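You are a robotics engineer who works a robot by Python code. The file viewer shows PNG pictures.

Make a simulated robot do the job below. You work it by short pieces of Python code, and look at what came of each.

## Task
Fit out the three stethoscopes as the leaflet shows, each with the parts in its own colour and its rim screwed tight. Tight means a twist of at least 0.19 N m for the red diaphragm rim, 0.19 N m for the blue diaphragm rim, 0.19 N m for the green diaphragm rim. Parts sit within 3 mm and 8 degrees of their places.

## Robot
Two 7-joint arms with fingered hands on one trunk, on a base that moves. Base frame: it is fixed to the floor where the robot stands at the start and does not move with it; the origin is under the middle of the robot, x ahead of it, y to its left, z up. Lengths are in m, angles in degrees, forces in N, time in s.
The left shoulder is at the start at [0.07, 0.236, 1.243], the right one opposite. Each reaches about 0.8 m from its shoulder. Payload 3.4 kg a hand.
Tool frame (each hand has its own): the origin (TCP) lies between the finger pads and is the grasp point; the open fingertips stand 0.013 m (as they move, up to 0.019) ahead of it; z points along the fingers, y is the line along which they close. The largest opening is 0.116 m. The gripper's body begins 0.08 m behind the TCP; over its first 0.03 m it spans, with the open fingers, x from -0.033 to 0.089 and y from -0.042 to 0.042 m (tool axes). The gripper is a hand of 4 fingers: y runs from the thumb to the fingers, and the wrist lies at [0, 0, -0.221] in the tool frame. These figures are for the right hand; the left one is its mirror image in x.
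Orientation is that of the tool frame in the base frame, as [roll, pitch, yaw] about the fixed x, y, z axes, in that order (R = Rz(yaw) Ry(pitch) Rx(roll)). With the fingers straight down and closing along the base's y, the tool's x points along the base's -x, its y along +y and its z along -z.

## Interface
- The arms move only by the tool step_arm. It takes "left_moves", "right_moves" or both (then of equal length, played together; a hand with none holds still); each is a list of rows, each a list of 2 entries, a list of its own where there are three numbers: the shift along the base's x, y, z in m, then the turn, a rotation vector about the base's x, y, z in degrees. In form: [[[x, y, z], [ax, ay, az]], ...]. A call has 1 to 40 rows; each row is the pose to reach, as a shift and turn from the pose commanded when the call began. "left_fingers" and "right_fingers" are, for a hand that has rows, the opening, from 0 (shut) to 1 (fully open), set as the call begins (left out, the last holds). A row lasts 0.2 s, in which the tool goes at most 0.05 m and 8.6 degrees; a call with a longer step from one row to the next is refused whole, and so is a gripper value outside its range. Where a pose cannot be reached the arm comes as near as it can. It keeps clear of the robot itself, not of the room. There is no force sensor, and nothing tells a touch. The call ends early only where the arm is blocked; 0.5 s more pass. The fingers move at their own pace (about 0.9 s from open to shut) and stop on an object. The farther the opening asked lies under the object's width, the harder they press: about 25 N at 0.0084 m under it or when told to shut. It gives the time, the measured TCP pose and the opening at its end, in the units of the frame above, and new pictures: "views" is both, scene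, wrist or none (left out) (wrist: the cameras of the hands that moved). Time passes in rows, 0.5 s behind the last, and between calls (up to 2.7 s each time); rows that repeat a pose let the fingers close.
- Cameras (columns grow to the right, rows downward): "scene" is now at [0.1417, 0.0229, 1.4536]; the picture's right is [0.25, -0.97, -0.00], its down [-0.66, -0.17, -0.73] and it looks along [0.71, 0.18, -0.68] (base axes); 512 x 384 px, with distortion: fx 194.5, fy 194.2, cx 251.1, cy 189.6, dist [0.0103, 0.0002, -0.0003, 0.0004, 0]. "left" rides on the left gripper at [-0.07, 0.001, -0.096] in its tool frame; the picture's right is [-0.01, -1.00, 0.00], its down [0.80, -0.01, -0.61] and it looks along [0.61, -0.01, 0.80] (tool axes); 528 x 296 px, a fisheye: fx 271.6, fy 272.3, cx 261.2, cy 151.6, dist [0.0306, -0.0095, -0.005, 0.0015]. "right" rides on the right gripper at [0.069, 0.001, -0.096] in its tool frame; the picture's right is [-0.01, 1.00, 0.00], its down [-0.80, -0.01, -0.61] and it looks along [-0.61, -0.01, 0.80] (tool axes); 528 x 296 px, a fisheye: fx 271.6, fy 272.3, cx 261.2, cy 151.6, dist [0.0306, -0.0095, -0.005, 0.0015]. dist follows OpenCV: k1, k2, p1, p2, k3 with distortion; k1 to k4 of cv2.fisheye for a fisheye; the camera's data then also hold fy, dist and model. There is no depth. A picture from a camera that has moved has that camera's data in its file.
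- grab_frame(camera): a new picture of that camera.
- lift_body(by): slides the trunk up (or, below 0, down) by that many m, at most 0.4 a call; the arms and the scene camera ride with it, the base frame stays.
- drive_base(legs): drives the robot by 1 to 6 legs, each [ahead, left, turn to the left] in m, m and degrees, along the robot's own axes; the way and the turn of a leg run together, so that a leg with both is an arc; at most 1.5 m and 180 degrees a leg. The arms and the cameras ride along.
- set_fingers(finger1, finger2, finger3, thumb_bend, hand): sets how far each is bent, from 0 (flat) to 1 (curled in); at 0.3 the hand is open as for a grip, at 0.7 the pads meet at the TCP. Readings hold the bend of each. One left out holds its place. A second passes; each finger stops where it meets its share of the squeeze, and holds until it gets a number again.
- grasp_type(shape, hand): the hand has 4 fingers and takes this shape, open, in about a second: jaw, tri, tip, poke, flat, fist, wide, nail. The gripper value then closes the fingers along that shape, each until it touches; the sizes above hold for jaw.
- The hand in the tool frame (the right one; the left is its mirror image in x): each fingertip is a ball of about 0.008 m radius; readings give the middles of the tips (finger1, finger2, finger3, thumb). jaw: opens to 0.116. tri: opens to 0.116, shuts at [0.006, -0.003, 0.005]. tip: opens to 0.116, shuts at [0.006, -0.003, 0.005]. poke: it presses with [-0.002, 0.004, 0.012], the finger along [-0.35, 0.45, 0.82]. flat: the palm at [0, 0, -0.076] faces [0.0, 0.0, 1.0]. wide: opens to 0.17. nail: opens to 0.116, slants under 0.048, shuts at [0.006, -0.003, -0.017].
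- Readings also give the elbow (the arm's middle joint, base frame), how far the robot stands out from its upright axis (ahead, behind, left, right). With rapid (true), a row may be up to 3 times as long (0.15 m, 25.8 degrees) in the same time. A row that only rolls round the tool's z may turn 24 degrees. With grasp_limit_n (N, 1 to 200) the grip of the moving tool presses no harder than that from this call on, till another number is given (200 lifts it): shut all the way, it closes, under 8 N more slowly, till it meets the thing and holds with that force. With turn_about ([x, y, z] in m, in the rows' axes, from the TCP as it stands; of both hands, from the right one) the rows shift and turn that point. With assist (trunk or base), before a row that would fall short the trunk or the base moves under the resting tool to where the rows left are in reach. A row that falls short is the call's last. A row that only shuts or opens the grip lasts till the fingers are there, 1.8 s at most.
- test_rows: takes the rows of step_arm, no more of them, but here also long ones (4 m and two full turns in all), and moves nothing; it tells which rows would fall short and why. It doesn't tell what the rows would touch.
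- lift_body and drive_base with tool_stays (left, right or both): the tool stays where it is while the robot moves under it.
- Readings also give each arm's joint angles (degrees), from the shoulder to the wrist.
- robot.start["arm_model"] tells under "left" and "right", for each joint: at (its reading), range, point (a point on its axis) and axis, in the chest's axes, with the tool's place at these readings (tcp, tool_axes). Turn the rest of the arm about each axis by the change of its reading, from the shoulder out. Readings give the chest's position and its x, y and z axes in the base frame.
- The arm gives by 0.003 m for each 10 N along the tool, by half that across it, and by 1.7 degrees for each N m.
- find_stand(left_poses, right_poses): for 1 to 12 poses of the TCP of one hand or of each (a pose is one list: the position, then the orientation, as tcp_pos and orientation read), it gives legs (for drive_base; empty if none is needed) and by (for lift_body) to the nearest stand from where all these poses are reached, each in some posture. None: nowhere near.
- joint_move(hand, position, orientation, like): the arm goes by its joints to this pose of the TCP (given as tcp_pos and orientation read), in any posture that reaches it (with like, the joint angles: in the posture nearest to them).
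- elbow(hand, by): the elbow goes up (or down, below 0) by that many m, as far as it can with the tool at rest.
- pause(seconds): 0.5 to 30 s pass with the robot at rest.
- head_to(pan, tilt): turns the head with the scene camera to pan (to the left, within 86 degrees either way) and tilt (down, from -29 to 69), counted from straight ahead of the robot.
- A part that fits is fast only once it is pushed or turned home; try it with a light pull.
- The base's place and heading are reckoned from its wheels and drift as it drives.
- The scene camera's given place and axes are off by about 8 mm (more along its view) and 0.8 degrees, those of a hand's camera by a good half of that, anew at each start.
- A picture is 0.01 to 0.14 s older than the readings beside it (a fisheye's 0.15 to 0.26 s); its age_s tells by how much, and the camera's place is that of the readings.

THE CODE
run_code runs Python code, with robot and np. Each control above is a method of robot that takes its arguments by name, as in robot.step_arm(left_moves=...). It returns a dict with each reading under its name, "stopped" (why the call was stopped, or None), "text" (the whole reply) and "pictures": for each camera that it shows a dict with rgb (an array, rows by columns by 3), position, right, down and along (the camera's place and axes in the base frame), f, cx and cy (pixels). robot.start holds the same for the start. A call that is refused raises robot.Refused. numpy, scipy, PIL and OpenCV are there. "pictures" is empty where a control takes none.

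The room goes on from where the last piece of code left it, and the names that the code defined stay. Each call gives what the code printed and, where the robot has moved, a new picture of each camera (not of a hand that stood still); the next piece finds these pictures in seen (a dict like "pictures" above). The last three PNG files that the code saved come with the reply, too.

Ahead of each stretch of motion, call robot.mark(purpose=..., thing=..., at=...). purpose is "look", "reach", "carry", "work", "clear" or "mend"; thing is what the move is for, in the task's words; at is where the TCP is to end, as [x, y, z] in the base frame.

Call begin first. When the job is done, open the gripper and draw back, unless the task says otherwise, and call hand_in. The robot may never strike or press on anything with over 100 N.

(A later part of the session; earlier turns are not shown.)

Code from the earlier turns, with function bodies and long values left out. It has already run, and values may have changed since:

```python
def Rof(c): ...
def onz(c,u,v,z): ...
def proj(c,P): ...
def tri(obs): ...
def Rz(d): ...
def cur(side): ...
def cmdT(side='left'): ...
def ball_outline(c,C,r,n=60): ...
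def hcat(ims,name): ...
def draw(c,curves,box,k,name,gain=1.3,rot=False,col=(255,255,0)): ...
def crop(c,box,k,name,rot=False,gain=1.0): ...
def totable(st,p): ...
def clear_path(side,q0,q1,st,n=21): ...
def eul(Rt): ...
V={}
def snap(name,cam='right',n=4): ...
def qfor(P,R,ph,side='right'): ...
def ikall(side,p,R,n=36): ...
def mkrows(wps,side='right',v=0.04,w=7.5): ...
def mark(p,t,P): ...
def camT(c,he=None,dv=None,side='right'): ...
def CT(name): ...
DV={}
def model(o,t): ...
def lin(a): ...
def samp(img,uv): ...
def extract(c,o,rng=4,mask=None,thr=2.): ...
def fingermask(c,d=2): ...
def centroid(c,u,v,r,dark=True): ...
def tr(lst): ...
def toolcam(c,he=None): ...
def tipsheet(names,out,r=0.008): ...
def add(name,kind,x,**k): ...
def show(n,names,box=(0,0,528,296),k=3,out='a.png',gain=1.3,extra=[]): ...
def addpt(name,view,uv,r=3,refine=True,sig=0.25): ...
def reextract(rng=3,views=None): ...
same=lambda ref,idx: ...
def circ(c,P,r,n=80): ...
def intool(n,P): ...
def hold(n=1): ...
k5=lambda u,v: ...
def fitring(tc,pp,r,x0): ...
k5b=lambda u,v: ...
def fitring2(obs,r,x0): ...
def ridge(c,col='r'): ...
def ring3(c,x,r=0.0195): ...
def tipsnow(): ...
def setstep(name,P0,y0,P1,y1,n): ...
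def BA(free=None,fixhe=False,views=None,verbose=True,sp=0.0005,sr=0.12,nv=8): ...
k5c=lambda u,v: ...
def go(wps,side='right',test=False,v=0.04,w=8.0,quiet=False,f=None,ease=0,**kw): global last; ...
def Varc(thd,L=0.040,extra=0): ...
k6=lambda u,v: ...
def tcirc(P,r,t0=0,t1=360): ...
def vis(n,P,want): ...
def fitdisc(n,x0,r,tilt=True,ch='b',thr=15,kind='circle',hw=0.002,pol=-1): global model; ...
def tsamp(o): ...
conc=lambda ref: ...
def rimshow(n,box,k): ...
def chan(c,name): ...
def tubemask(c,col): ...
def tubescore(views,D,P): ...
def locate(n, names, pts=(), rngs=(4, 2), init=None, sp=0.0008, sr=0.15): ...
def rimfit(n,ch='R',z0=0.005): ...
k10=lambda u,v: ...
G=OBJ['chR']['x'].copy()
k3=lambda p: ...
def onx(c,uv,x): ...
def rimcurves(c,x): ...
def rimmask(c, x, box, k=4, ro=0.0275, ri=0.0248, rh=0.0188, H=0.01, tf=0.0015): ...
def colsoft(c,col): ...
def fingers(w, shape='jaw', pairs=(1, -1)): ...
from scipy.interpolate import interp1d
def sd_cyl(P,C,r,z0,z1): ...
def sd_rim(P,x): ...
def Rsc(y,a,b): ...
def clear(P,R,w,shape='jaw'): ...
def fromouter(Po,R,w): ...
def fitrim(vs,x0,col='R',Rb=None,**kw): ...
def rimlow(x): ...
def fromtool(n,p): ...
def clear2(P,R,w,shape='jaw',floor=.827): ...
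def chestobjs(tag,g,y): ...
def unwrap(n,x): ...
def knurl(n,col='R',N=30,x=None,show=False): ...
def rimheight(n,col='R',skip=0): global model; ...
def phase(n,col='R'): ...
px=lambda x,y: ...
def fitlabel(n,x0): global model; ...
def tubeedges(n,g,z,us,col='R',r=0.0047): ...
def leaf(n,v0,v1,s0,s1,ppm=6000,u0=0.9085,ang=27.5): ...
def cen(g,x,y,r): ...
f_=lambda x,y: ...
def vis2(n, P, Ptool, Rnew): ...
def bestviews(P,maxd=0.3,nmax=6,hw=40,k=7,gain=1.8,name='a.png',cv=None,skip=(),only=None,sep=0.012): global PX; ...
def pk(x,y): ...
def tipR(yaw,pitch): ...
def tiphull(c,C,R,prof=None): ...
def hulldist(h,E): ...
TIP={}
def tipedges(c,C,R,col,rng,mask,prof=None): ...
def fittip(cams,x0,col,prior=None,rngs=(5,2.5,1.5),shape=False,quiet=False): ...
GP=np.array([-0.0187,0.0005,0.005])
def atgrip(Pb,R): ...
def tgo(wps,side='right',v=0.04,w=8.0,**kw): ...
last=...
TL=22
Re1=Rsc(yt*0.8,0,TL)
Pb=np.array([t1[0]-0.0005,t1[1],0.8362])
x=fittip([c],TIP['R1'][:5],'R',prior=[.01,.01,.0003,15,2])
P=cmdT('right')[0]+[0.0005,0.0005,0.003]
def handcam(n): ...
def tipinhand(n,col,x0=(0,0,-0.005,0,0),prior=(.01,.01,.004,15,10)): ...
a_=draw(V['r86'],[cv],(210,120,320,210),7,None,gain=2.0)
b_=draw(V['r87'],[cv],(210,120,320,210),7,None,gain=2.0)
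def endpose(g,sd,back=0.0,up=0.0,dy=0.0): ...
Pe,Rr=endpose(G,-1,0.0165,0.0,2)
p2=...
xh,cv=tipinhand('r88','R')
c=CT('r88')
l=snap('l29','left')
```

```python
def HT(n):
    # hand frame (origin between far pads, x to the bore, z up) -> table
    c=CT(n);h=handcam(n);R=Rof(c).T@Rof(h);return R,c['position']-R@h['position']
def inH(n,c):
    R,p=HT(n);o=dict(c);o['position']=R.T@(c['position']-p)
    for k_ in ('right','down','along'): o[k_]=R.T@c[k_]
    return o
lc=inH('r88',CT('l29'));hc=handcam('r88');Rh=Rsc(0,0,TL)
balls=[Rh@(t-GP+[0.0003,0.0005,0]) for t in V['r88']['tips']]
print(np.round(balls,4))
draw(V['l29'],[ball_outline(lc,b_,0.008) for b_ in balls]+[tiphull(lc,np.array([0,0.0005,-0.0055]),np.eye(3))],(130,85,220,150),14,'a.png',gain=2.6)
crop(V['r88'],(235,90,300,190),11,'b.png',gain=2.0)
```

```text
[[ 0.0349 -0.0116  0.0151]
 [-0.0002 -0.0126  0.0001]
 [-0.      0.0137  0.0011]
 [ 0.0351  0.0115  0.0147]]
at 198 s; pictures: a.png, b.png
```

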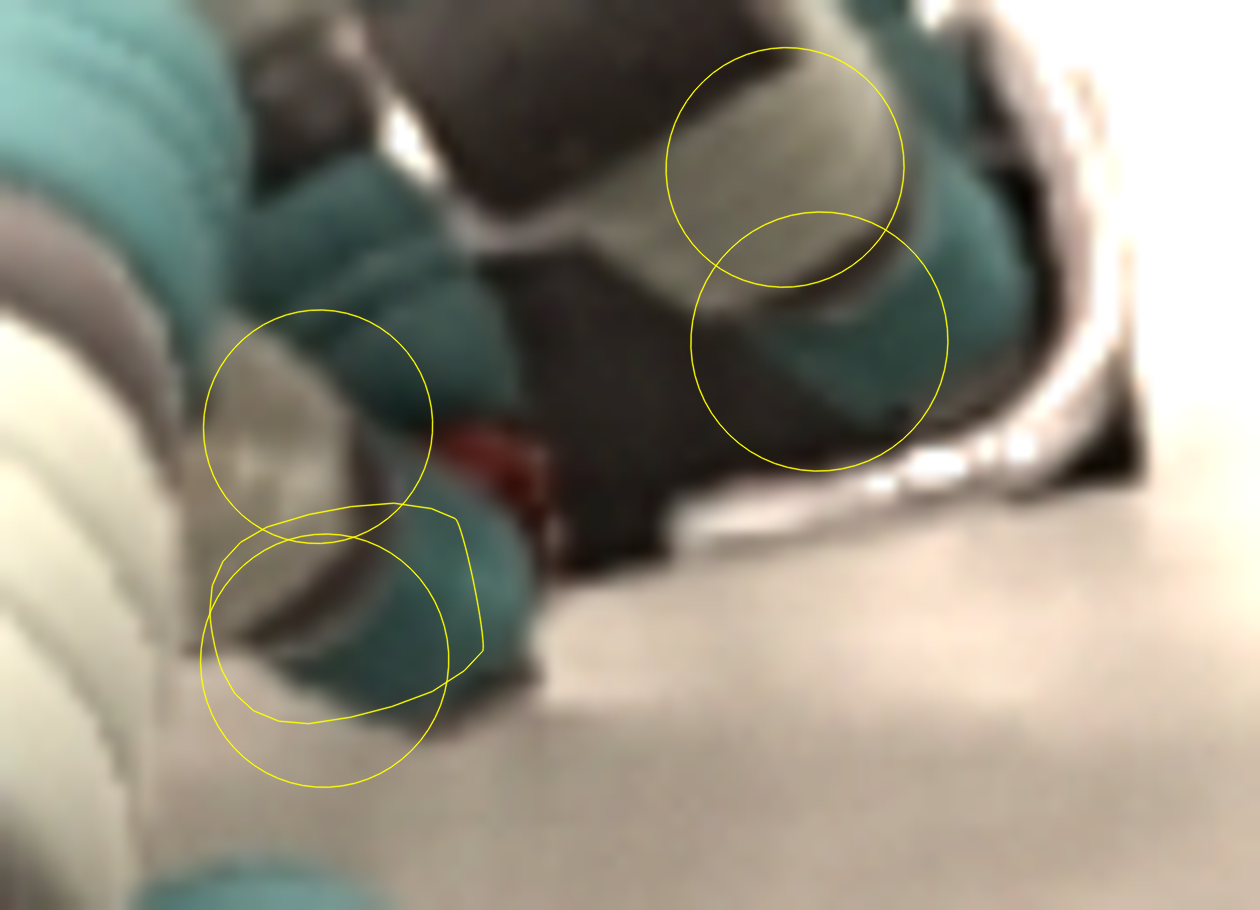

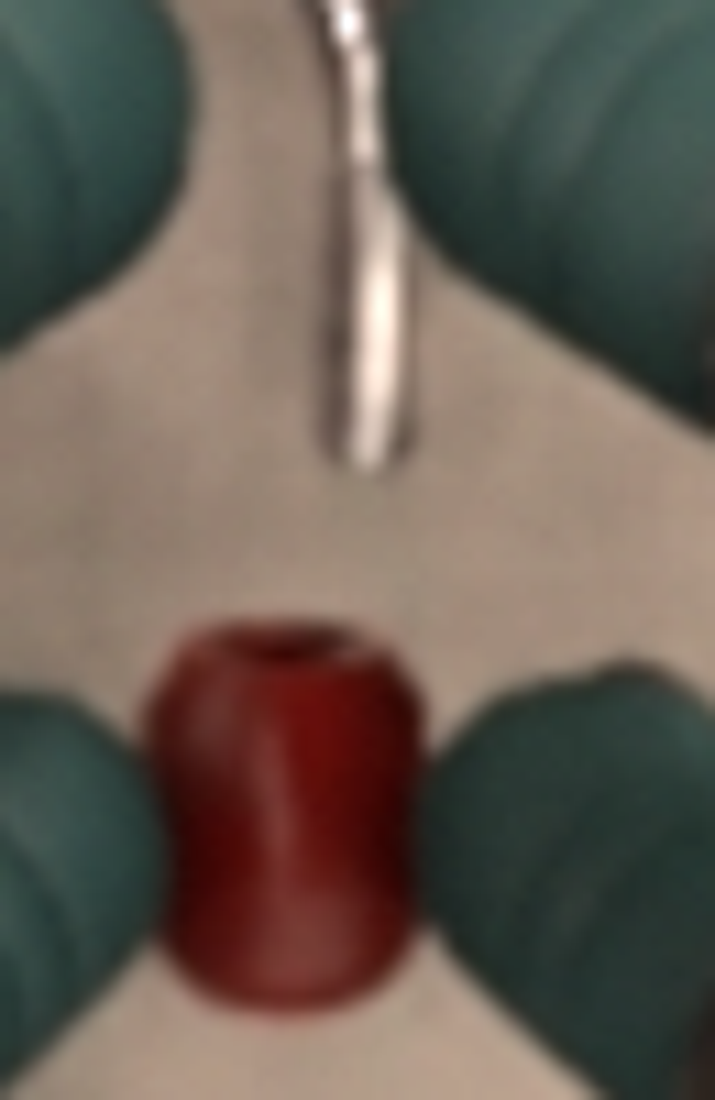

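```python
cp=lambda p,box,k:(np.array(p)+.5)/k-.5+np.array(box[:2])
xh=fittip([hc],(0,0,-0.0058,0,0),'R',prior=(.01,.01,.0002,15,10))
bore=xh[:3]+tipR(*xh[3:5])@np.array([0.0087,0,0]);print('bore',np.round(bore*1e3,1),np.round(onz(hc,*cp((290,643),(235,90),11),bore[2])*1e3,1))
top=tiphull(lc,xh[:3],tipR(*xh[3:5]));i=top[:,1].argmin();print('pred top',(top[i]-[130,85]+.5)*14,'pred right',(top[:,0].max()-130+.5)*14)
sh=np.array([(556-(top[:,0].max()-130+.5)*14)/14,(426-(top[i,1]-85+.5)*14)/14]);print('shift',sh)
E,err=tri([(hc,*cp((367,462),(235,90),11)),(lc,*(cp((672,528),(130,85),14)-sh))]);print('end',np.round(E*1e3,1),err)
E2=onz(hc,*cp((366,200),(235,90),11),E[2]);print('dir',np.degrees(np.arctan2(*(E2-E)[[1,0]])))
E3=onz(hc,*k3((793,762)),E[2]);print('other end',np.round(E3*1e3,1),np.degrees(np.arctan2(*(E-E3)[[1,0]])))
R_,p_=HT('r88');print(p_+R_@E,p_+R_@E3)
print('tag',np.round(onz(CT('r88'),*k3((64,549)),0.8675),4))
```

```text
tip [ 0.3  0.6 -5.8] [-0.58  5.56  1.    1.  ] [33] med 0.2
bore [ 9.   0.5 -6.7] [ 8.6  0.2 -6.7]
pred top [365.2862 509.5649] pred right 484.31121826171875
shift [ 5.1206 -5.9689]
end [17.1 -3.5 -7.2] [[0.0, -0.3], [-0.2, 0.0]]
dir -0.43333764638305666
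other end [-56.5  -0.5  -7.2] -2.2956947923424926
[0.5349 0.2744 0.8672] [0.5349 0.3481 0.8671]
tag [0.7093 0.3117 0.8675]
at 198 s; pictures: none, as the robot has not moved
```

```python
def hmove(d,dyaw=0.0,y=None):
    # shift the far pads by d (hand frame H) and turn about them
    P,R=cmdT('right');RH=R@Rsc(0,0,TL).T;g=P+R@GP+RH@np.array(d);Rn=Rz(dyaw)@R;return (g-Rn@GP,Rn)
wp=hmove((0.0058,-0.0036,-0.0009),-2.0)
go([(*wp,0.004)],ease=1)
snap('r89');l=snap('l30','left')
lc=inH('r89',CT('l30'));hc=handcam('r89')
xh=fittip([hc],(0,0,-0.0058,0,0),'R',prior=(.01,.01,.0002,15,10))
a_=crop(V['l30'],(150,95,210,145),16,None,gain=2.8);b_=draw(V['r89'],[],(235,100,290,190),9,None,gain=2.0);hcat([a_,b_],'a.png')
```

```text
t 199.0 stopped None tcpT [0.5334 0.2717 0.8851] err mm [-0.7  0.3  0.9] rot err [-0.1   0.09  0.16] w 0.0103 q [43.9, 5.1, -81.5, 74.0, -130.4, 102.2, 102.5] elb [0.578  0.0622 1.1614] chest [0.2305 0.11   1.3541]
tip [ 0.3  0.6 -5.8] [-0.95  6.79  1.    1.  ] [31] med 0.24
at 199 s; pictures: scene, right, a.png
```

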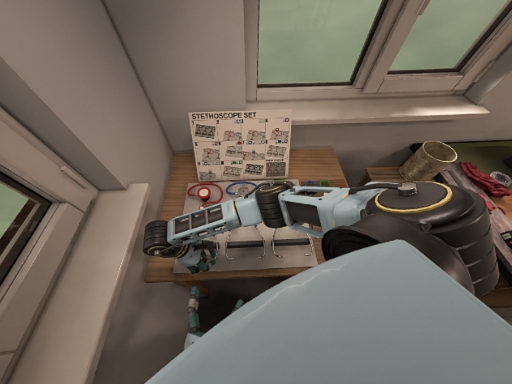

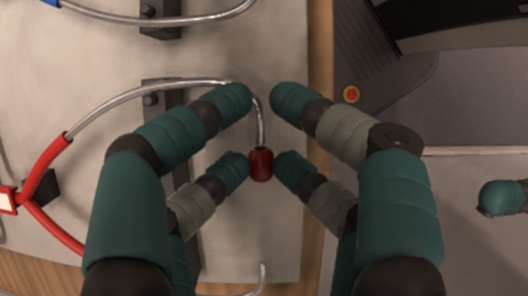

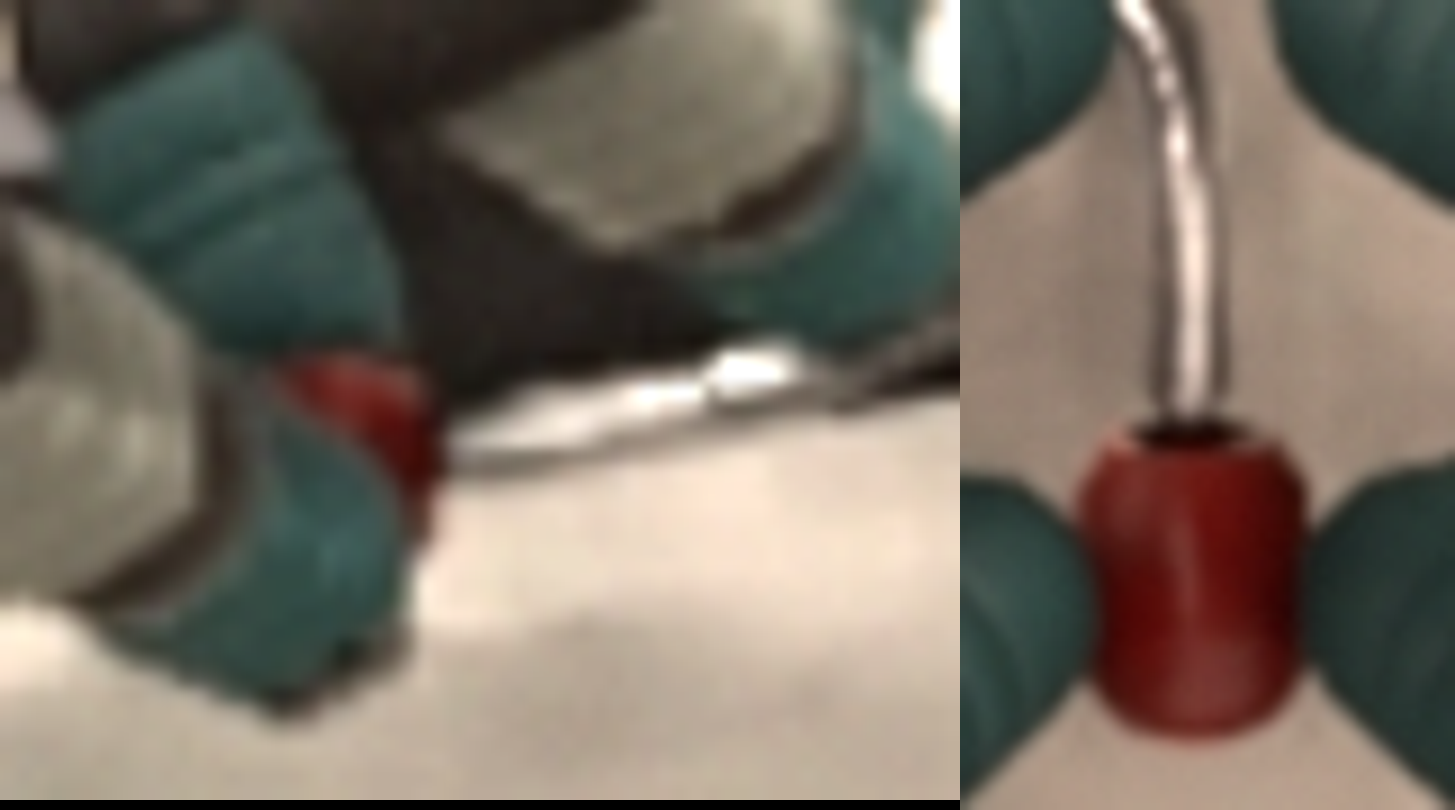

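```python
mark('work','red ear tip',hmove((0.011,0,0))[0])
go([(*hmove((0.0045,0,0.0004)),0.0025)],ease=1)
print(last['right_fingertips'])
snap('r90');l=snap('l31','left');hc=handcam('r90')
xh=fittip([hc],(0,0,-0.0058,0,0),'R',prior=(.01,.01,.0002,15,10))
a_=crop(V['l31'],(150,95,210,145),16,None,gain=2.8);b_=draw(V['r90'],[],(235,100,290,190),9,None,gain=2.0);hcat([a_,b_],'a.png')
```

```text
t 200.2 stopped None tcpT [0.5346 0.268  0.8857] err mm [0.5 1.1 1.1] rot err [-0.1   0.19  0.02] w 0.0095 q [43.7, 6.0, -81.5, 75.2, -130.4, 102.4, 102.8] elb [0.578  0.0571 1.1577] chest [0.2306 0.1099 1.3541]
[[0.019, 0.0116, 0.0041], [-0.0185, 0.011, 0.0039], [-0.0193, -0.0116, 0.0032], [0.0191, -0.0115, 0.0045]]
tip [ 6.  -3.2 -5.8] [ 4.86 -0.03  1.    1.  ] [4] med 0.16
at 200 s; pictures: scene, right, a.png
```

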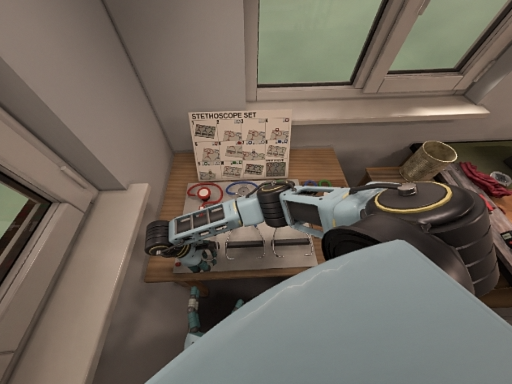

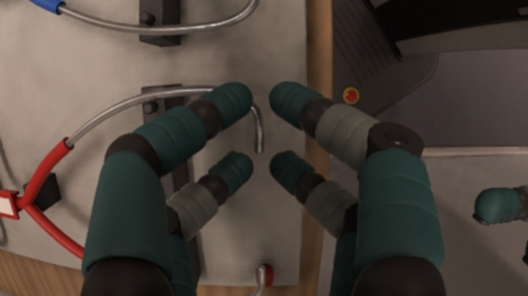

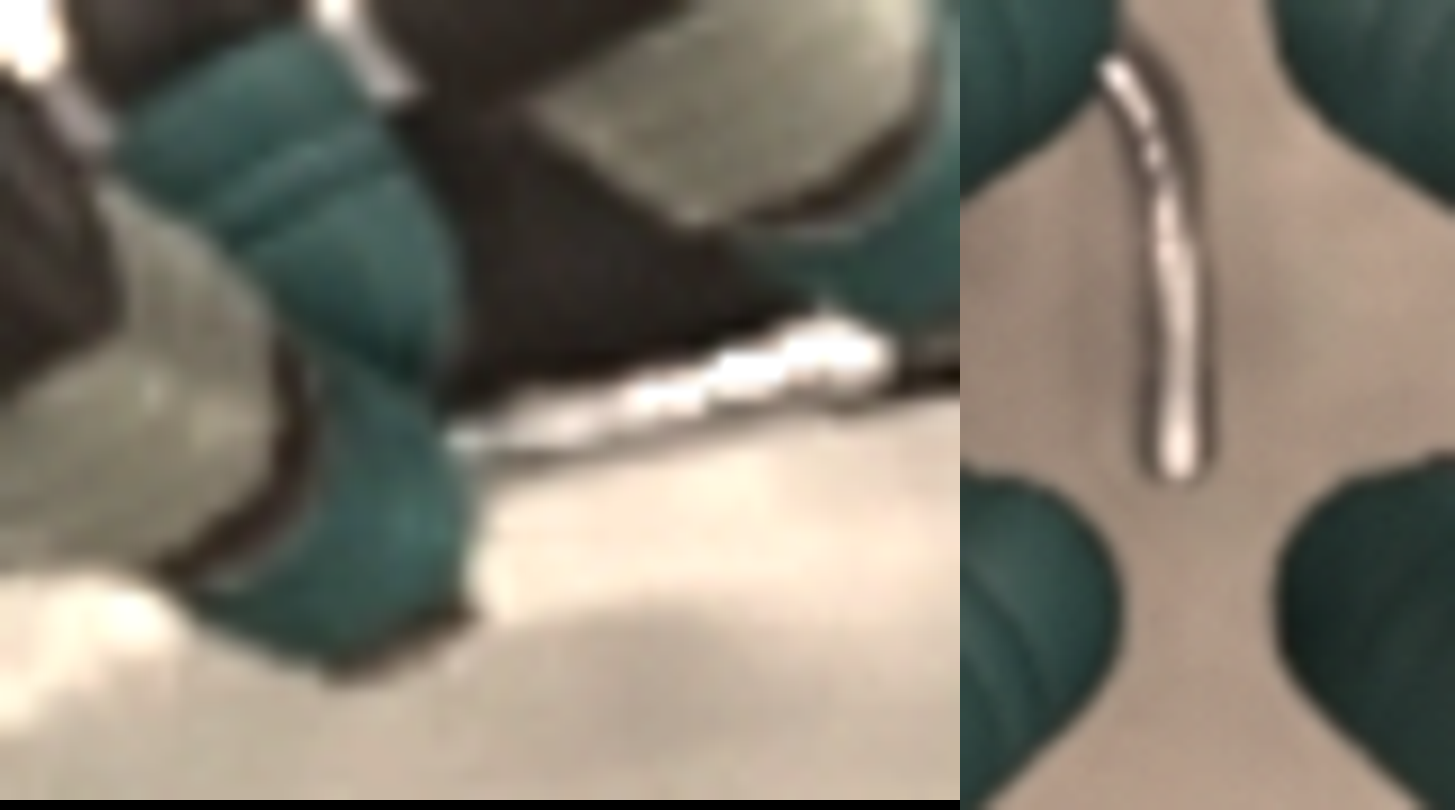

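```python
snap('r91');c=CT('r91')
crop(c,(180,200,340,296),9,'a.png',gain=1.4)
s=snap('s5','scene');crop(s,(140,220,260,300),10,'b.png',gain=1.3)
print(onz(c,265,275,0.834),[np.round(onz(c,*p,0.827),4) for p in ((299,286),(240,286))])
```

```text
[0.5324 0.3834 0.834 ] [array([0.5039, 0.4034, 0.827 ]), array([0.5533, 0.402 , 0.827 ])]
at 200 s; pictures: a.png, b.png
```

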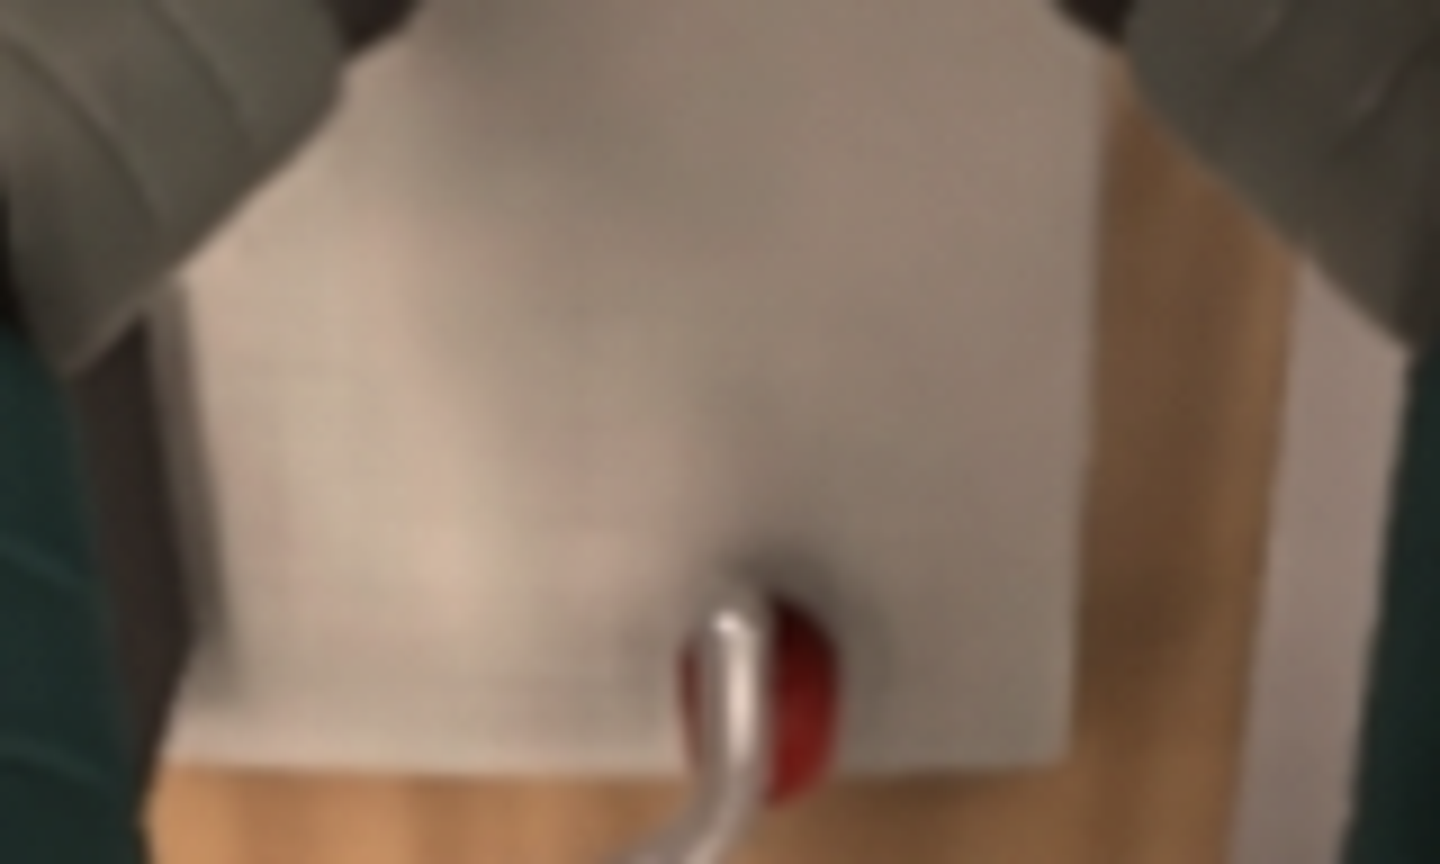

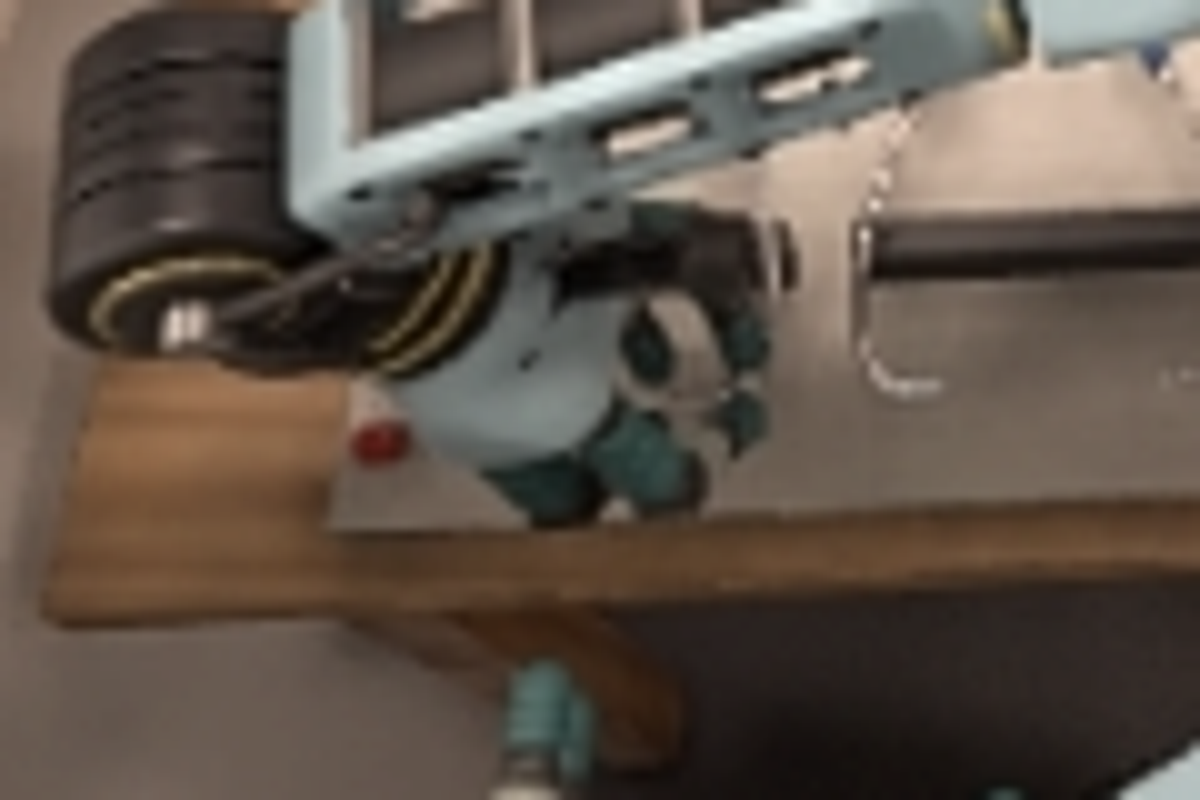

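```python
c=CT('r88')
pts=[(805,395),(805,330),(798,275),(770,235),(730,210),(680,200),(620,197),(550,201),(480,210),(400,235),(320,275),(260,318),(218,353)]
ER=np.array([onz(c,*k3(p),0.8672) for p in pts]);print(np.round(ER,4))
vc=(0.2744+0.3481)/2
ERel=ER-[0,vc,0];ERel[:,1]*=-1;ERel[0]=[0.5349,0.0368,0.8672]
ET=interp1d(np.arange(len(ERel)),ERel,axis=0,kind='quadratic')(np.linspace(0,len(ERel)-1,240))
def eart(v0,sd): return ET*[1,sd,1]+[0,v0,0]
c=CT('r91');x=fittip([c],(0.5324,0.3834,0.834,-90,0),'R',prior=[.01,.01,.0002,25,1]);TIP['R1']=x
draw(c,[proj(c,eart(vc,1)),proj(c,eart(vc,-1)),tiphull(c,x[:3],tipR(*x[3:5]))],(100,50,340,296),5,'a.png',gain=1.4)
def clear3(P,R,w,v0=vc):
    S=fingers(w);X=np.array(P)+S[:,:3]@R.T;r=S[:,3];o={}
    TT=np.vstack([eart(v0,1),eart(v0,-1)])
    o['tube']=np.linalg.norm(X[:,None]-TT[None],axis=2).min(1)-.0022-r
    d=np.abs(X-[0.592,v0,0.846])-[0.006,0.077,0.019];o['bar']=np.minimum(d.max(1),0)+np.linalg.norm(np.maximum(d,0),axis=1)-r
    o['peg']=np.min([sd_cyl(X,(0.592,v0+s_*0.064),0.003,0.86,0.875) for s_ in (1,-1)],0)-r
    g=np.array(P)+R@GP+[0,0,-0.005];o2=np.linalg.norm((g+np.outer(np.linspace(-.003,.003,3),[0,1,0]))[:,None]-TT[None],axis=2).min()-.0022-.007
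    return {**{k:(round(float(v.min())*1e3,1),tuple(S[v.argmin(),4:].astype(int).tolist())) for k,v in o.items()},'tip':round(o2*1e3,1)}
for t in (25,30,35,40):
    R=Rsc(90,0,t);print(t)
    for d,du in ((0,0),(0.01,-0.003),(0.02,-0.008),(0.03,-0.012),(0.04,-0.012),(0.05,-0.012)):
        P=atgrip(np.array([x[0]+du,x[1],0.839])-R[:,2]*d,R);print('  ',d,clear3(P,R,0.019))
```

```text
[[0.5349 0.2744 0.8672]
 [0.5352 0.2636 0.8672]
 [0.5365 0.2546 0.8672]
 [0.5412 0.2482 0.8672]
 [0.5477 0.2442 0.8672]
 [0.5559 0.2426 0.8672]
 [0.5658 0.2421 0.8672]
 [0.5776 0.2424 0.8672]
 [0.59   0.2435 0.8672]
 [0.6053 0.247  0.8672]
 [0.6222 0.2532 0.8672]
 [0.6367 0.2605 0.8672]
 [0.6481 0.2668 0.8672]]
tip [533.5 386.  834. ] [-89.14   0.16   1.     1.  ] [37] med 0.2
25
   0 {'tube': (-4.6, (-1, 1)), 'bar': (4.1, (-1, 1)), 'peg': (4.2, (-1, 1)), 'tip': np.float64(26.0)}
   0.01 {'tube': (-4.1, (-1, 1)), 'bar': (12.2, (-1, 1)), 'peg': (10.8, (-1, 1)), 'tip': np.float64(17.3)}
   0.02 {'tube': (-5.7, (-1, 1)), 'bar': (21.8, (-1, 1)), 'peg': (20.6, (-1, 1)), 'tip': np.float64(10.5)}
   0.03 {'tube': (-9.4, (-1, 1)), 'bar': (30.6, (-1, 1)), 'peg': (29.8, (-1, 1)), 'tip': np.float64(7.0)}
   0.04 {'tube': (-3.1, (-1, 1)), 'bar': (36.4, (-1, 1)), 'peg': (35.7, (-1, 1)), 'tip': np.float64(5.3)}
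   0.05 {'tube': (4.4, (-1, 1)), 'bar': (42.0, (-1, 1)), 'peg': (41.6, (-1, 1)), 'tip': np.float64(9.2)}
30
   0 {'tube': (-2.1, (-1, 1)), 'bar': (3.0, (-1, 1)), 'peg': (5.6, (-1, 1)), 'tip': np.float64(26.0)}
   0.01 {'tube': (-1.7, (-1, 1)), 'bar': (10.9, (-1, 1)), 'peg': (12.0, (-1, 1)), 'tip': np.float64(17.4)}
   0.02 {'tube': (-3.4, (-1, 1)), 'bar': (20.4, (-1, 1)), 'peg': (21.6, (-1, 1)), 'tip': np.float64(10.8)}
   0.03 {'tube': (-8.2, (-1, 1)), 'bar': (29.1, (-1, 1)), 'peg': (30.6, (-1, 1)), 'tip': np.float64(7.0)}
   0.04 {'tube': (-3.9, (-1, 1)), 'bar': (34.8, (-1, 1)), 'peg': (36.5, (-1, 1)), 'tip': np.float64(4.8)}
   0.05 {'tube': (3.1, (-1, 1)), 'bar': (40.4, (-1, 1)), 'peg': (42.4, (-1, 1)), 'tip': np.float64(7.7)}
35
   0 {'tube': (0.4, (-1, 1)), 'bar': (1.9, (-1, 1)), 'peg': (7.2, (-1, 1)), 'tip': np.float64(26.0)}
   0.01 {'tube': (0.8, (-1, 1)), 'bar': (9.5, (-1, 1)), 'peg': (13.7, (-1, 1)), 'tip': np.float64(17.7)}
   0.02 {'tube': (-1.3, (-1, 1)), 'bar': (18.7, (-1, 1)), 'peg': (23.0, (-1, 1)), 'tip': np.float64(11.2)}
   0.03 {'tube': (-6.5, (-1, 1)), 'bar': (27.2, (-1, 1)), 'peg': (31.8, (-1, 1)), 'tip': np.float64(7.4)}
   0.04 {'tube': (-4.9, (-1, 1)), 'bar': (32.7, (-1, 1)), 'peg': (37.6, (-1, 1)), 'tip': np.float64(4.5)}
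   0.05 {'tube': (1.6, (-1, 1)), 'bar': (38.3, (-1, 1)), 'peg': (43.4, (-1, 1)), 'tip': np.float64(6.3)}
40
   0 {'tube': (2.6, (-1, 1)), 'bar': (0.9, (-1, 1)), 'peg': (8.9, (-1, 1)), 'tip': np.float64(26.0)}
   0.01 {'tube': (3.0, (-1, 1)), 'bar': (7.6, (-1, 1)), 'peg': (15.7, (-1, 1)), 'tip': np.float64(18.0)}
   0.02 {'tube': (0.7, (-1, 1)), 'bar': (16.6, (-1, 1)), 'peg': (24.7, (-1, 1)), 'tip': np.float64(11.9)}
   0.03 {'tube': (-4.8, (-1, 1)), 'bar': (24.8, (-1, 1)), 'peg': (33.3, (-1, 1)), 'tip': np.float64(8.1)}
   0.04 {'tube': (-6.2, (-1, 1)), 'bar': (30.2, (-1, 1)), 'peg': (39.0, (-1, 1)), 'tip': np.float64(4.6)}
   0.05 {'tube': (0.3, (-1, 1)), 'bar': (35.6, (-1, 1)), 'peg': (44.8, (-1, 1)), 'tip': np.float64(5.1)}
at 200 s; pictures: a.png
```

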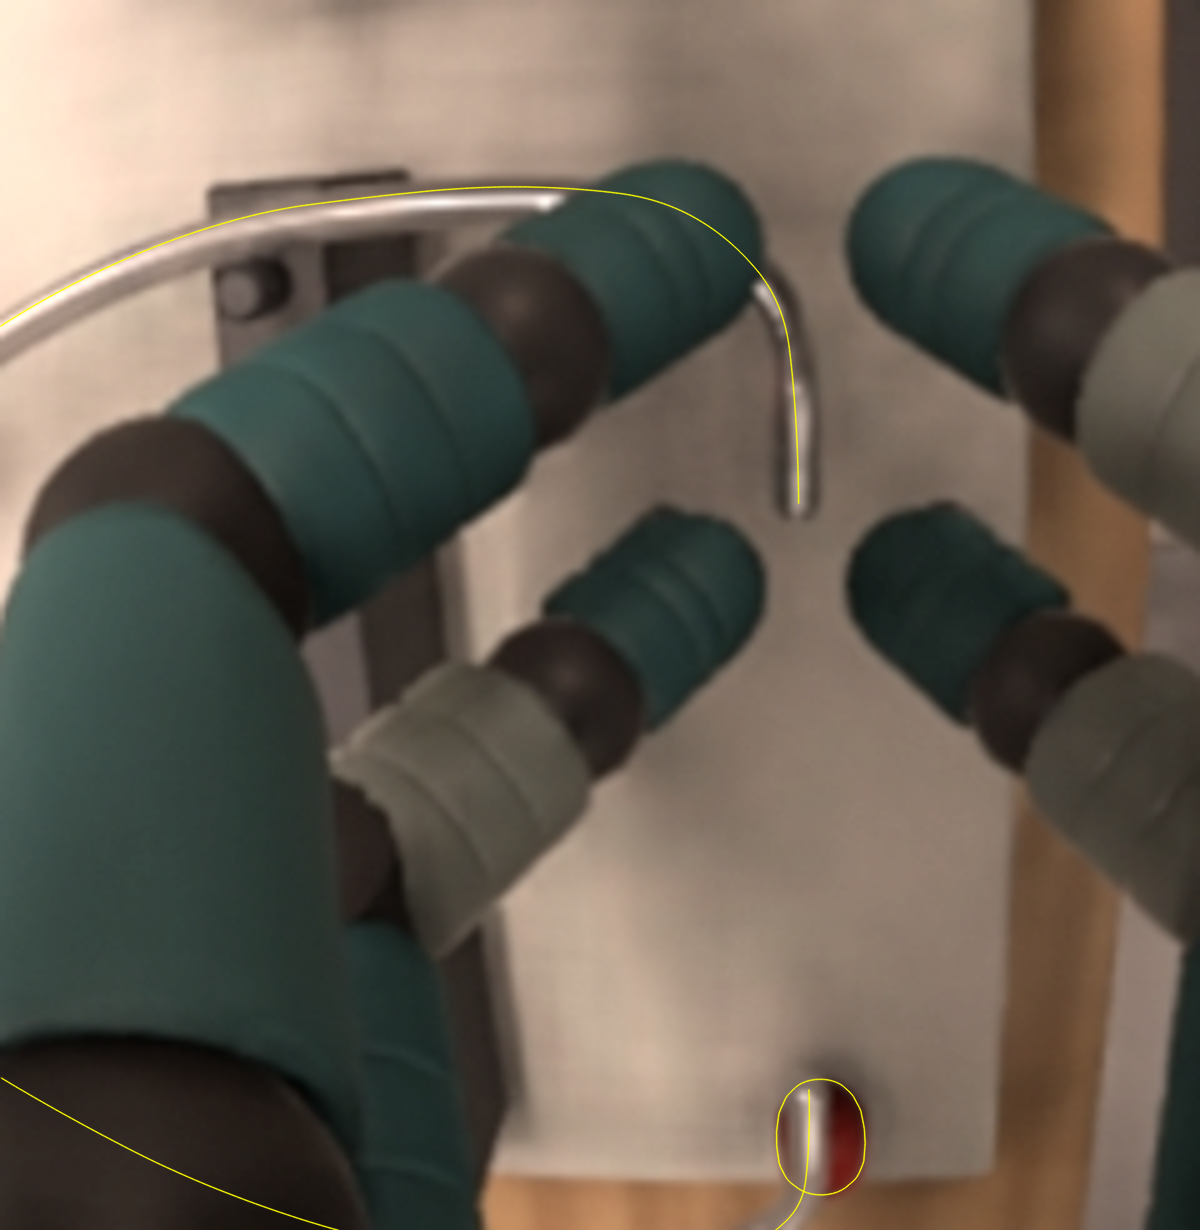

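```python
cs4=camT(V['s4'],he=np.zeros(6));cs5=camT(V['s5'],he=np.zeros(6))
a_=crop(V['s4'],(40,130,180,384),5,None,gain=1.3);b_=crop(V['s5'],(40,130,180,384),5,None,gain=1.3);hcat([a_,b_],'a.png')
print(cs4['position'],cs5['position'])
print(proj(cs5,[(0.504,0.402,0.827),(0.5335,0.386,0.834)]),proj(cs4,[(0.504,0.402,0.827)]))
```

```text
[0.3517 0.1343 1.4353] [0.3509 0.1343 1.5468]
[[171.1444 275.5388]
 [176.7219 265.8272]] [[158.4557 267.8363]]
at 200 s; pictures: a.png
```

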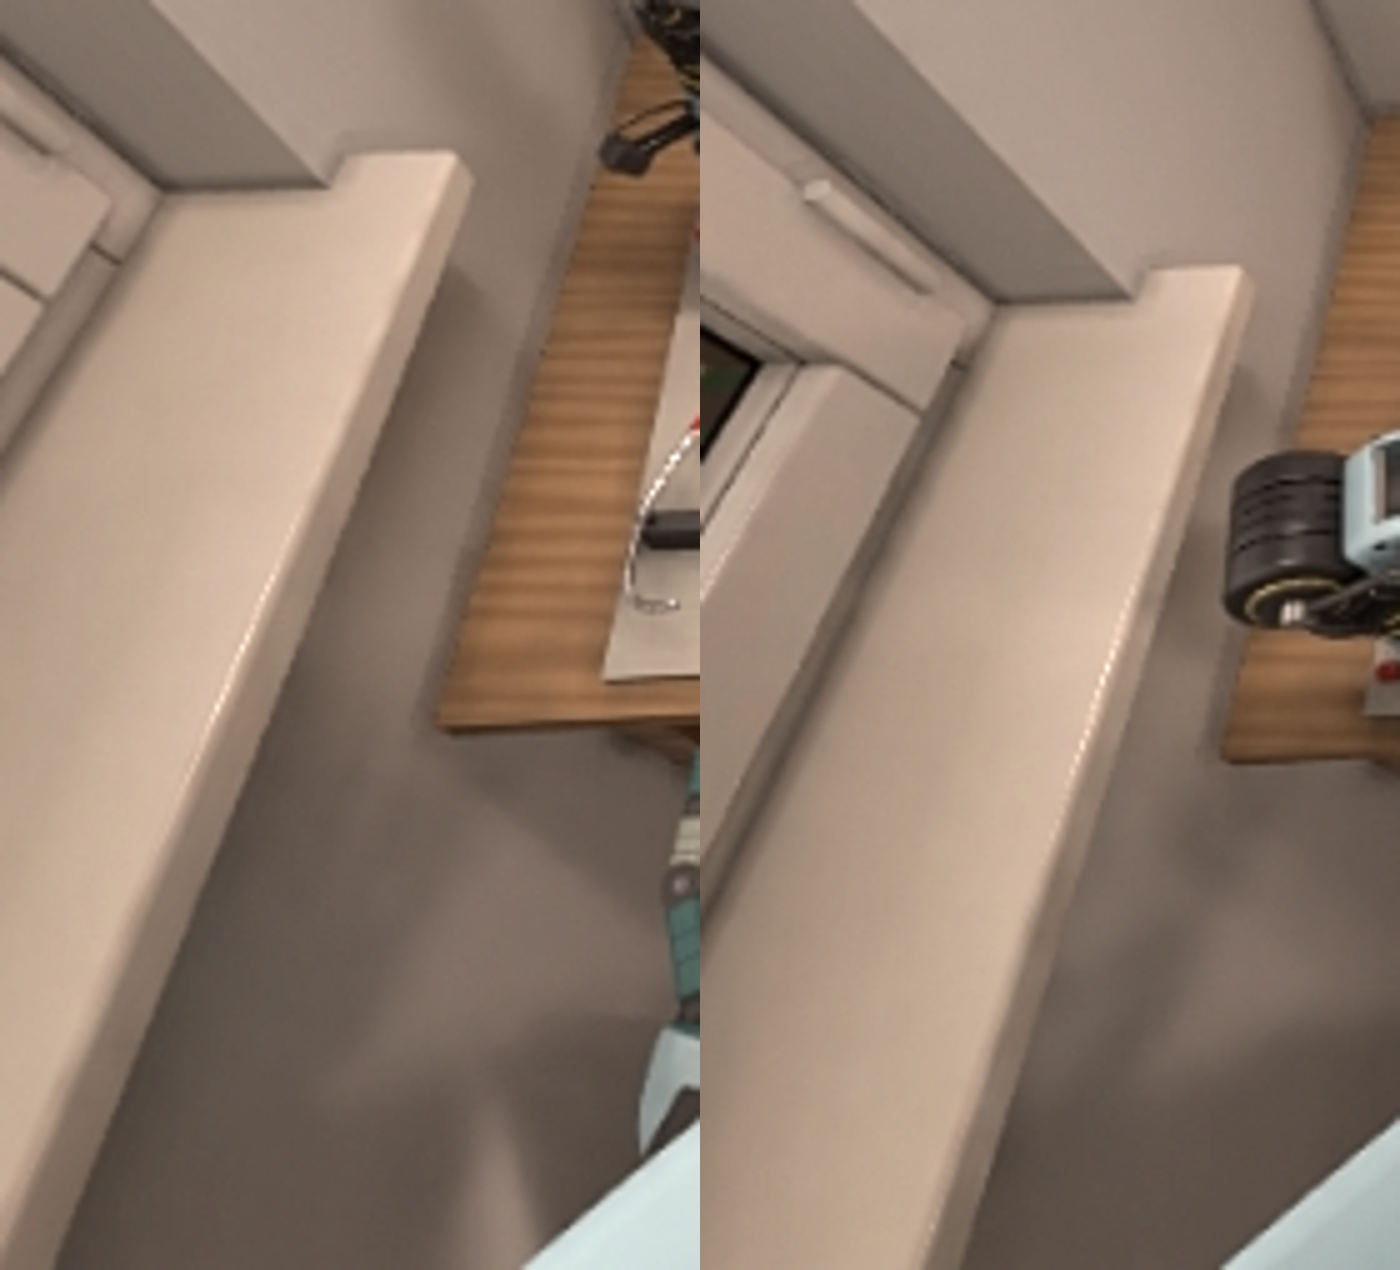

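```python
bx=(40,130)
off4=proj(cs4,[(0.504,0.402,0.827)])[0]-cp((605,680),bx,5);off5=proj(cs5,[(0.504,0.402,0.827)])[0]-cp((1367-700,713),bx,5);print(off4,off5)
for nm,p4,p5 in (('sill top corner',(456,152),(540,267)),('sill low corner',(473,181),(554,291)),('sill/wall',(343,156),(452,270)),('table corner',(438,724),(521,758))):
    print(nm,tri([(cs4,*(cp(p4,bx,5)+off4)),(cs5,*(cp(p5,bx,5)+off5))]))
P,R=cur('right');W=P-0.221*R[:,2];print(W)
d=np.linalg.norm(W-cs5['position'])
for r in (0.035,0.045): print(r,(ball_outline(cs5,W,r)[:,0].min()-off5[0]-40)*5+700)
for z in (1.02,1.04): print([np.round(onz(cs5,*(cp(p,bx,5)+off5),z),3) for p in ((540,267),(420,620),(230,1220))])
```

```text
[-2.1443  2.2363] [-1.8556  3.3388]
sill top corner (array([0.7354, 0.4555, 1.0362]), [[-0.5, 0.3], [0.4, -0.2]])
sill low corner (array([0.7246, 0.4491, 1.0241]), [[-0.5, 0.3], [0.4, -0.2]])
sill/wall (array([0.7275, 0.506 , 1.0452]), [[0.2, -0.1], [-0.1, 0.1]])
table corner (array([0.4821, 0.4926, 0.8283]), [[-0.5, 0.7], [0.4, -0.6]])
[0.5353 0.3511 1.0905]
0.035 1218.2044595239543
0.045 1193.2714438348612
[array([0.747, 0.467, 1.02 ]), array([0.516, 0.469, 1.02 ]), array([0.286, 0.465, 1.02 ])]
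[array([0.732, 0.454, 1.04 ]), array([0.509, 0.456, 1.04 ]), array([0.288, 0.452, 1.04 ])]
at 200 s; pictures: none, as the robot has not moved
```

```python
TT=np.vstack([eart(vc,1),eart(vc,-1)])
from scipy.spatial import cKDTree
KT=cKDTree(TT)
def clr(g,R,wf,wn,held=False):
    Sf=fingers(wf,pairs=(-1,));Sn=fingers(wn,pairs=(1,));S=np.vstack([Sf,Sn]);P=atgrip(g,R);X=P+S[:,:3]@R.T;r=S[:,3]
    a=(KT.query(X)[0]-.0022-r).min()
    d=np.abs(X-[0.592,vc,0.846])-[0.006,0.071,0.019];b=(np.minimum(d.max(1),0)+np.linalg.norm(np.maximum(d,0),axis=1)-r).min()
    b=min(b,(sd_cyl(X,(0.592,vc+0.060),0.003,0.86,0.875)-r).min())
    Hh=P+np.outer(np.linspace(-.08,-.26,19),R[:,2]);Hh=np.vstack([Hh,P+R@[0.06,0,-0.095]])
    d=np.stack([0.455-Hh[:,1],np.abs(Hh[:,2]-1.024)-0.013],1);s_=(np.linalg.norm(np.maximum(d,0),axis=1)-0.038).min()
    t_=KT.query(np.array(g)+[0,0,-0.005]+np.outer([-.003,0,.003],[0,1,0]))[0].min()-.0092 if held else 1
    return a,b,s_,t_
t0=np.array([0.5335,0.3855,0.839])
best=[]
for psi in (0,5,10,15,20):
  for t in (0,5,10,14):
    R=Rsc(-90+psi,0,t)
    sc_in=max((min(min(clr(t0+[du*h,dv*h,h],R,0.018,0.018)[:2]) for h in np.arange(0,0.05,0.005)),du,dv) for du in (-.3,-.15,0,.15) for dv in (-.2,0,.15,.3))
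    sc_out=max((min(min(np.array(clr(t0+[du*h,dv*h,h],R,0.011,0.008,True))[[0,1,3]]) for h in np.arange(0,0.05,0.005)),du,dv) for du in (-.3,-.15,0,.15) for dv in (-.2,0,.15,.3))
    print(psi,t,'at grasp',np.round(np.array(clr(t0,R,0.018,0.018)[:3])*1e3,1),'in',np.round(np.array(sc_in)*[1e3,1,1],2),'out',np.round(np.array(sc_out)*[1e3,1,1],2))
```

```text
0 0 at grasp [-6.4  5.9 50.2] in [-6.38  0.15  0.3 ] out [-6.4   0.15  0.3 ]
0 5 at grasp [-3.9  7.2 32.7] in [-3.88  0.15  0.3 ] out [-3.91  0.15  0.3 ]
0 10 at grasp [-1.4  8.4 14.8] in [-1.4   0.15  0.3 ] out [-1.42  0.15  0.3 ]
0 14 at grasp [0.5 9.5 0.4] in [0.5  0.15 0.3 ] out [0.55 0.   0.3 ]
5 0 at grasp [-3.3  3.5 50.1] in [-3.32  0.15  0.3 ] out [-3.64  0.    0.3 ]
5 5 at grasp [-0.8  5.5 32.7] in [-0.83  0.15  0.3 ] out [-1.14  0.    0.3 ]
5 10 at grasp [ 1.5  7.4 14.8] in [1.49 0.   0.3 ] out [ 0.82 -0.15  0.15]
5 14 at grasp [3.3 7.4 0.5] in [3.25 0.   0.3 ] out [ 1.05 -0.15  0.15]
10 0 at grasp [-0.3  1.1 49.8] in [-0.28  0.    0.3 ] out [-0.89 -0.15  0.3 ]
10 5 at grasp [ 2.   3.5 32.6] in [ 2.04 -0.15  0.3 ] out [-0.13 -0.15  0.  ]
10 10 at grasp [ 4.2  4.3 15. ] in [ 4.23 -0.3   0.3 ] out [ 0.21 -0.3   0.  ]
10 14 at grasp [6.  4.8 0.8] in [ 4.78 -0.3   0.3 ] out [ 1.1 -0.3  0. ]
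15 0 at grasp [ 2.6 -0.8 49.4] in [-0.76 -0.15  0.3 ] out [ 0.71 -0.3   0.  ]
15 5 at grasp [ 4.8  0.6 32.5] in [ 0.63 -0.15  0.3 ] out [ 0.03 -0.3   0.  ]
15 10 at grasp [ 6.   1.5 15.3] in [ 1.48 -0.3   0.3 ] out [-1.01 -0.3  -0.2 ]
15 14 at grasp [4.9 2.6 1.4] in [ 2.63 -0.3   0.3 ] out [-1.17 -0.3  -0.2 ]
20 0 at grasp [ 5.3 -3.5 48.9] in [-3.51  0.   -0.2 ] out [-0.28 -0.3  -0.2 ]
20 5 at grasp [ 3.9 -2.4 32.5] in [-2.38 -0.15  0.3 ] out [-0.92 -0.3  -0.2 ]
20 10 at grasp [ 2.5 -0.5 15.7] in [-0.55 -0.3   0.3 ] out [-2.33 -0.3  -0.2 ]
20 14 at grasp [1.6 1.4 2.1] in [-0.08 -0.3   0.  ] out [-3.27 -0.3  -0.2 ]
at 200 s; pictures: none, as the robot has not moved
```

```python
Rq=Rsc(-82,0,9)
mark('mend','red ear tip',atgrip(t0,Rq))
dirin=np.array([-0.15,0.25,1])
tgo([(*hmove((-0.004,0,0.022)),0.012),(atgrip(t0+[-0.004,-0.02,0.058],Rq),Rq,0.03,5),(atgrip(t0+dirin*0.042,Rq),Rq,0.02)],f=0.018/0.116,grasp_limit_n=10,ease=2)
snap('r92');c=CT('r92')
draw(c,[proj(c,eart(vc,1)),proj(c,eart(vc,-1)),tiphull(c,TIP['R1'][:3],tipR(*TIP['R1'][3:5]))],(60,0,400,296),4,'a.png',gain=1.4)
```

```text
t 202.7 stopped None tcpT [0.5291 0.3793 0.8886] err mm [-1.   0.7 -0.3] rot err [-0.21  0.07  0.18] w 0.0188 q [50.4, -8.1, -83.7, 57.0, -129.0, 87.7, 92.0] elb [0.5557 0.1198 1.1824] chest [0.2305 0.1103 1.3535]
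at 203 s; pictures: scene, right, a.png
```

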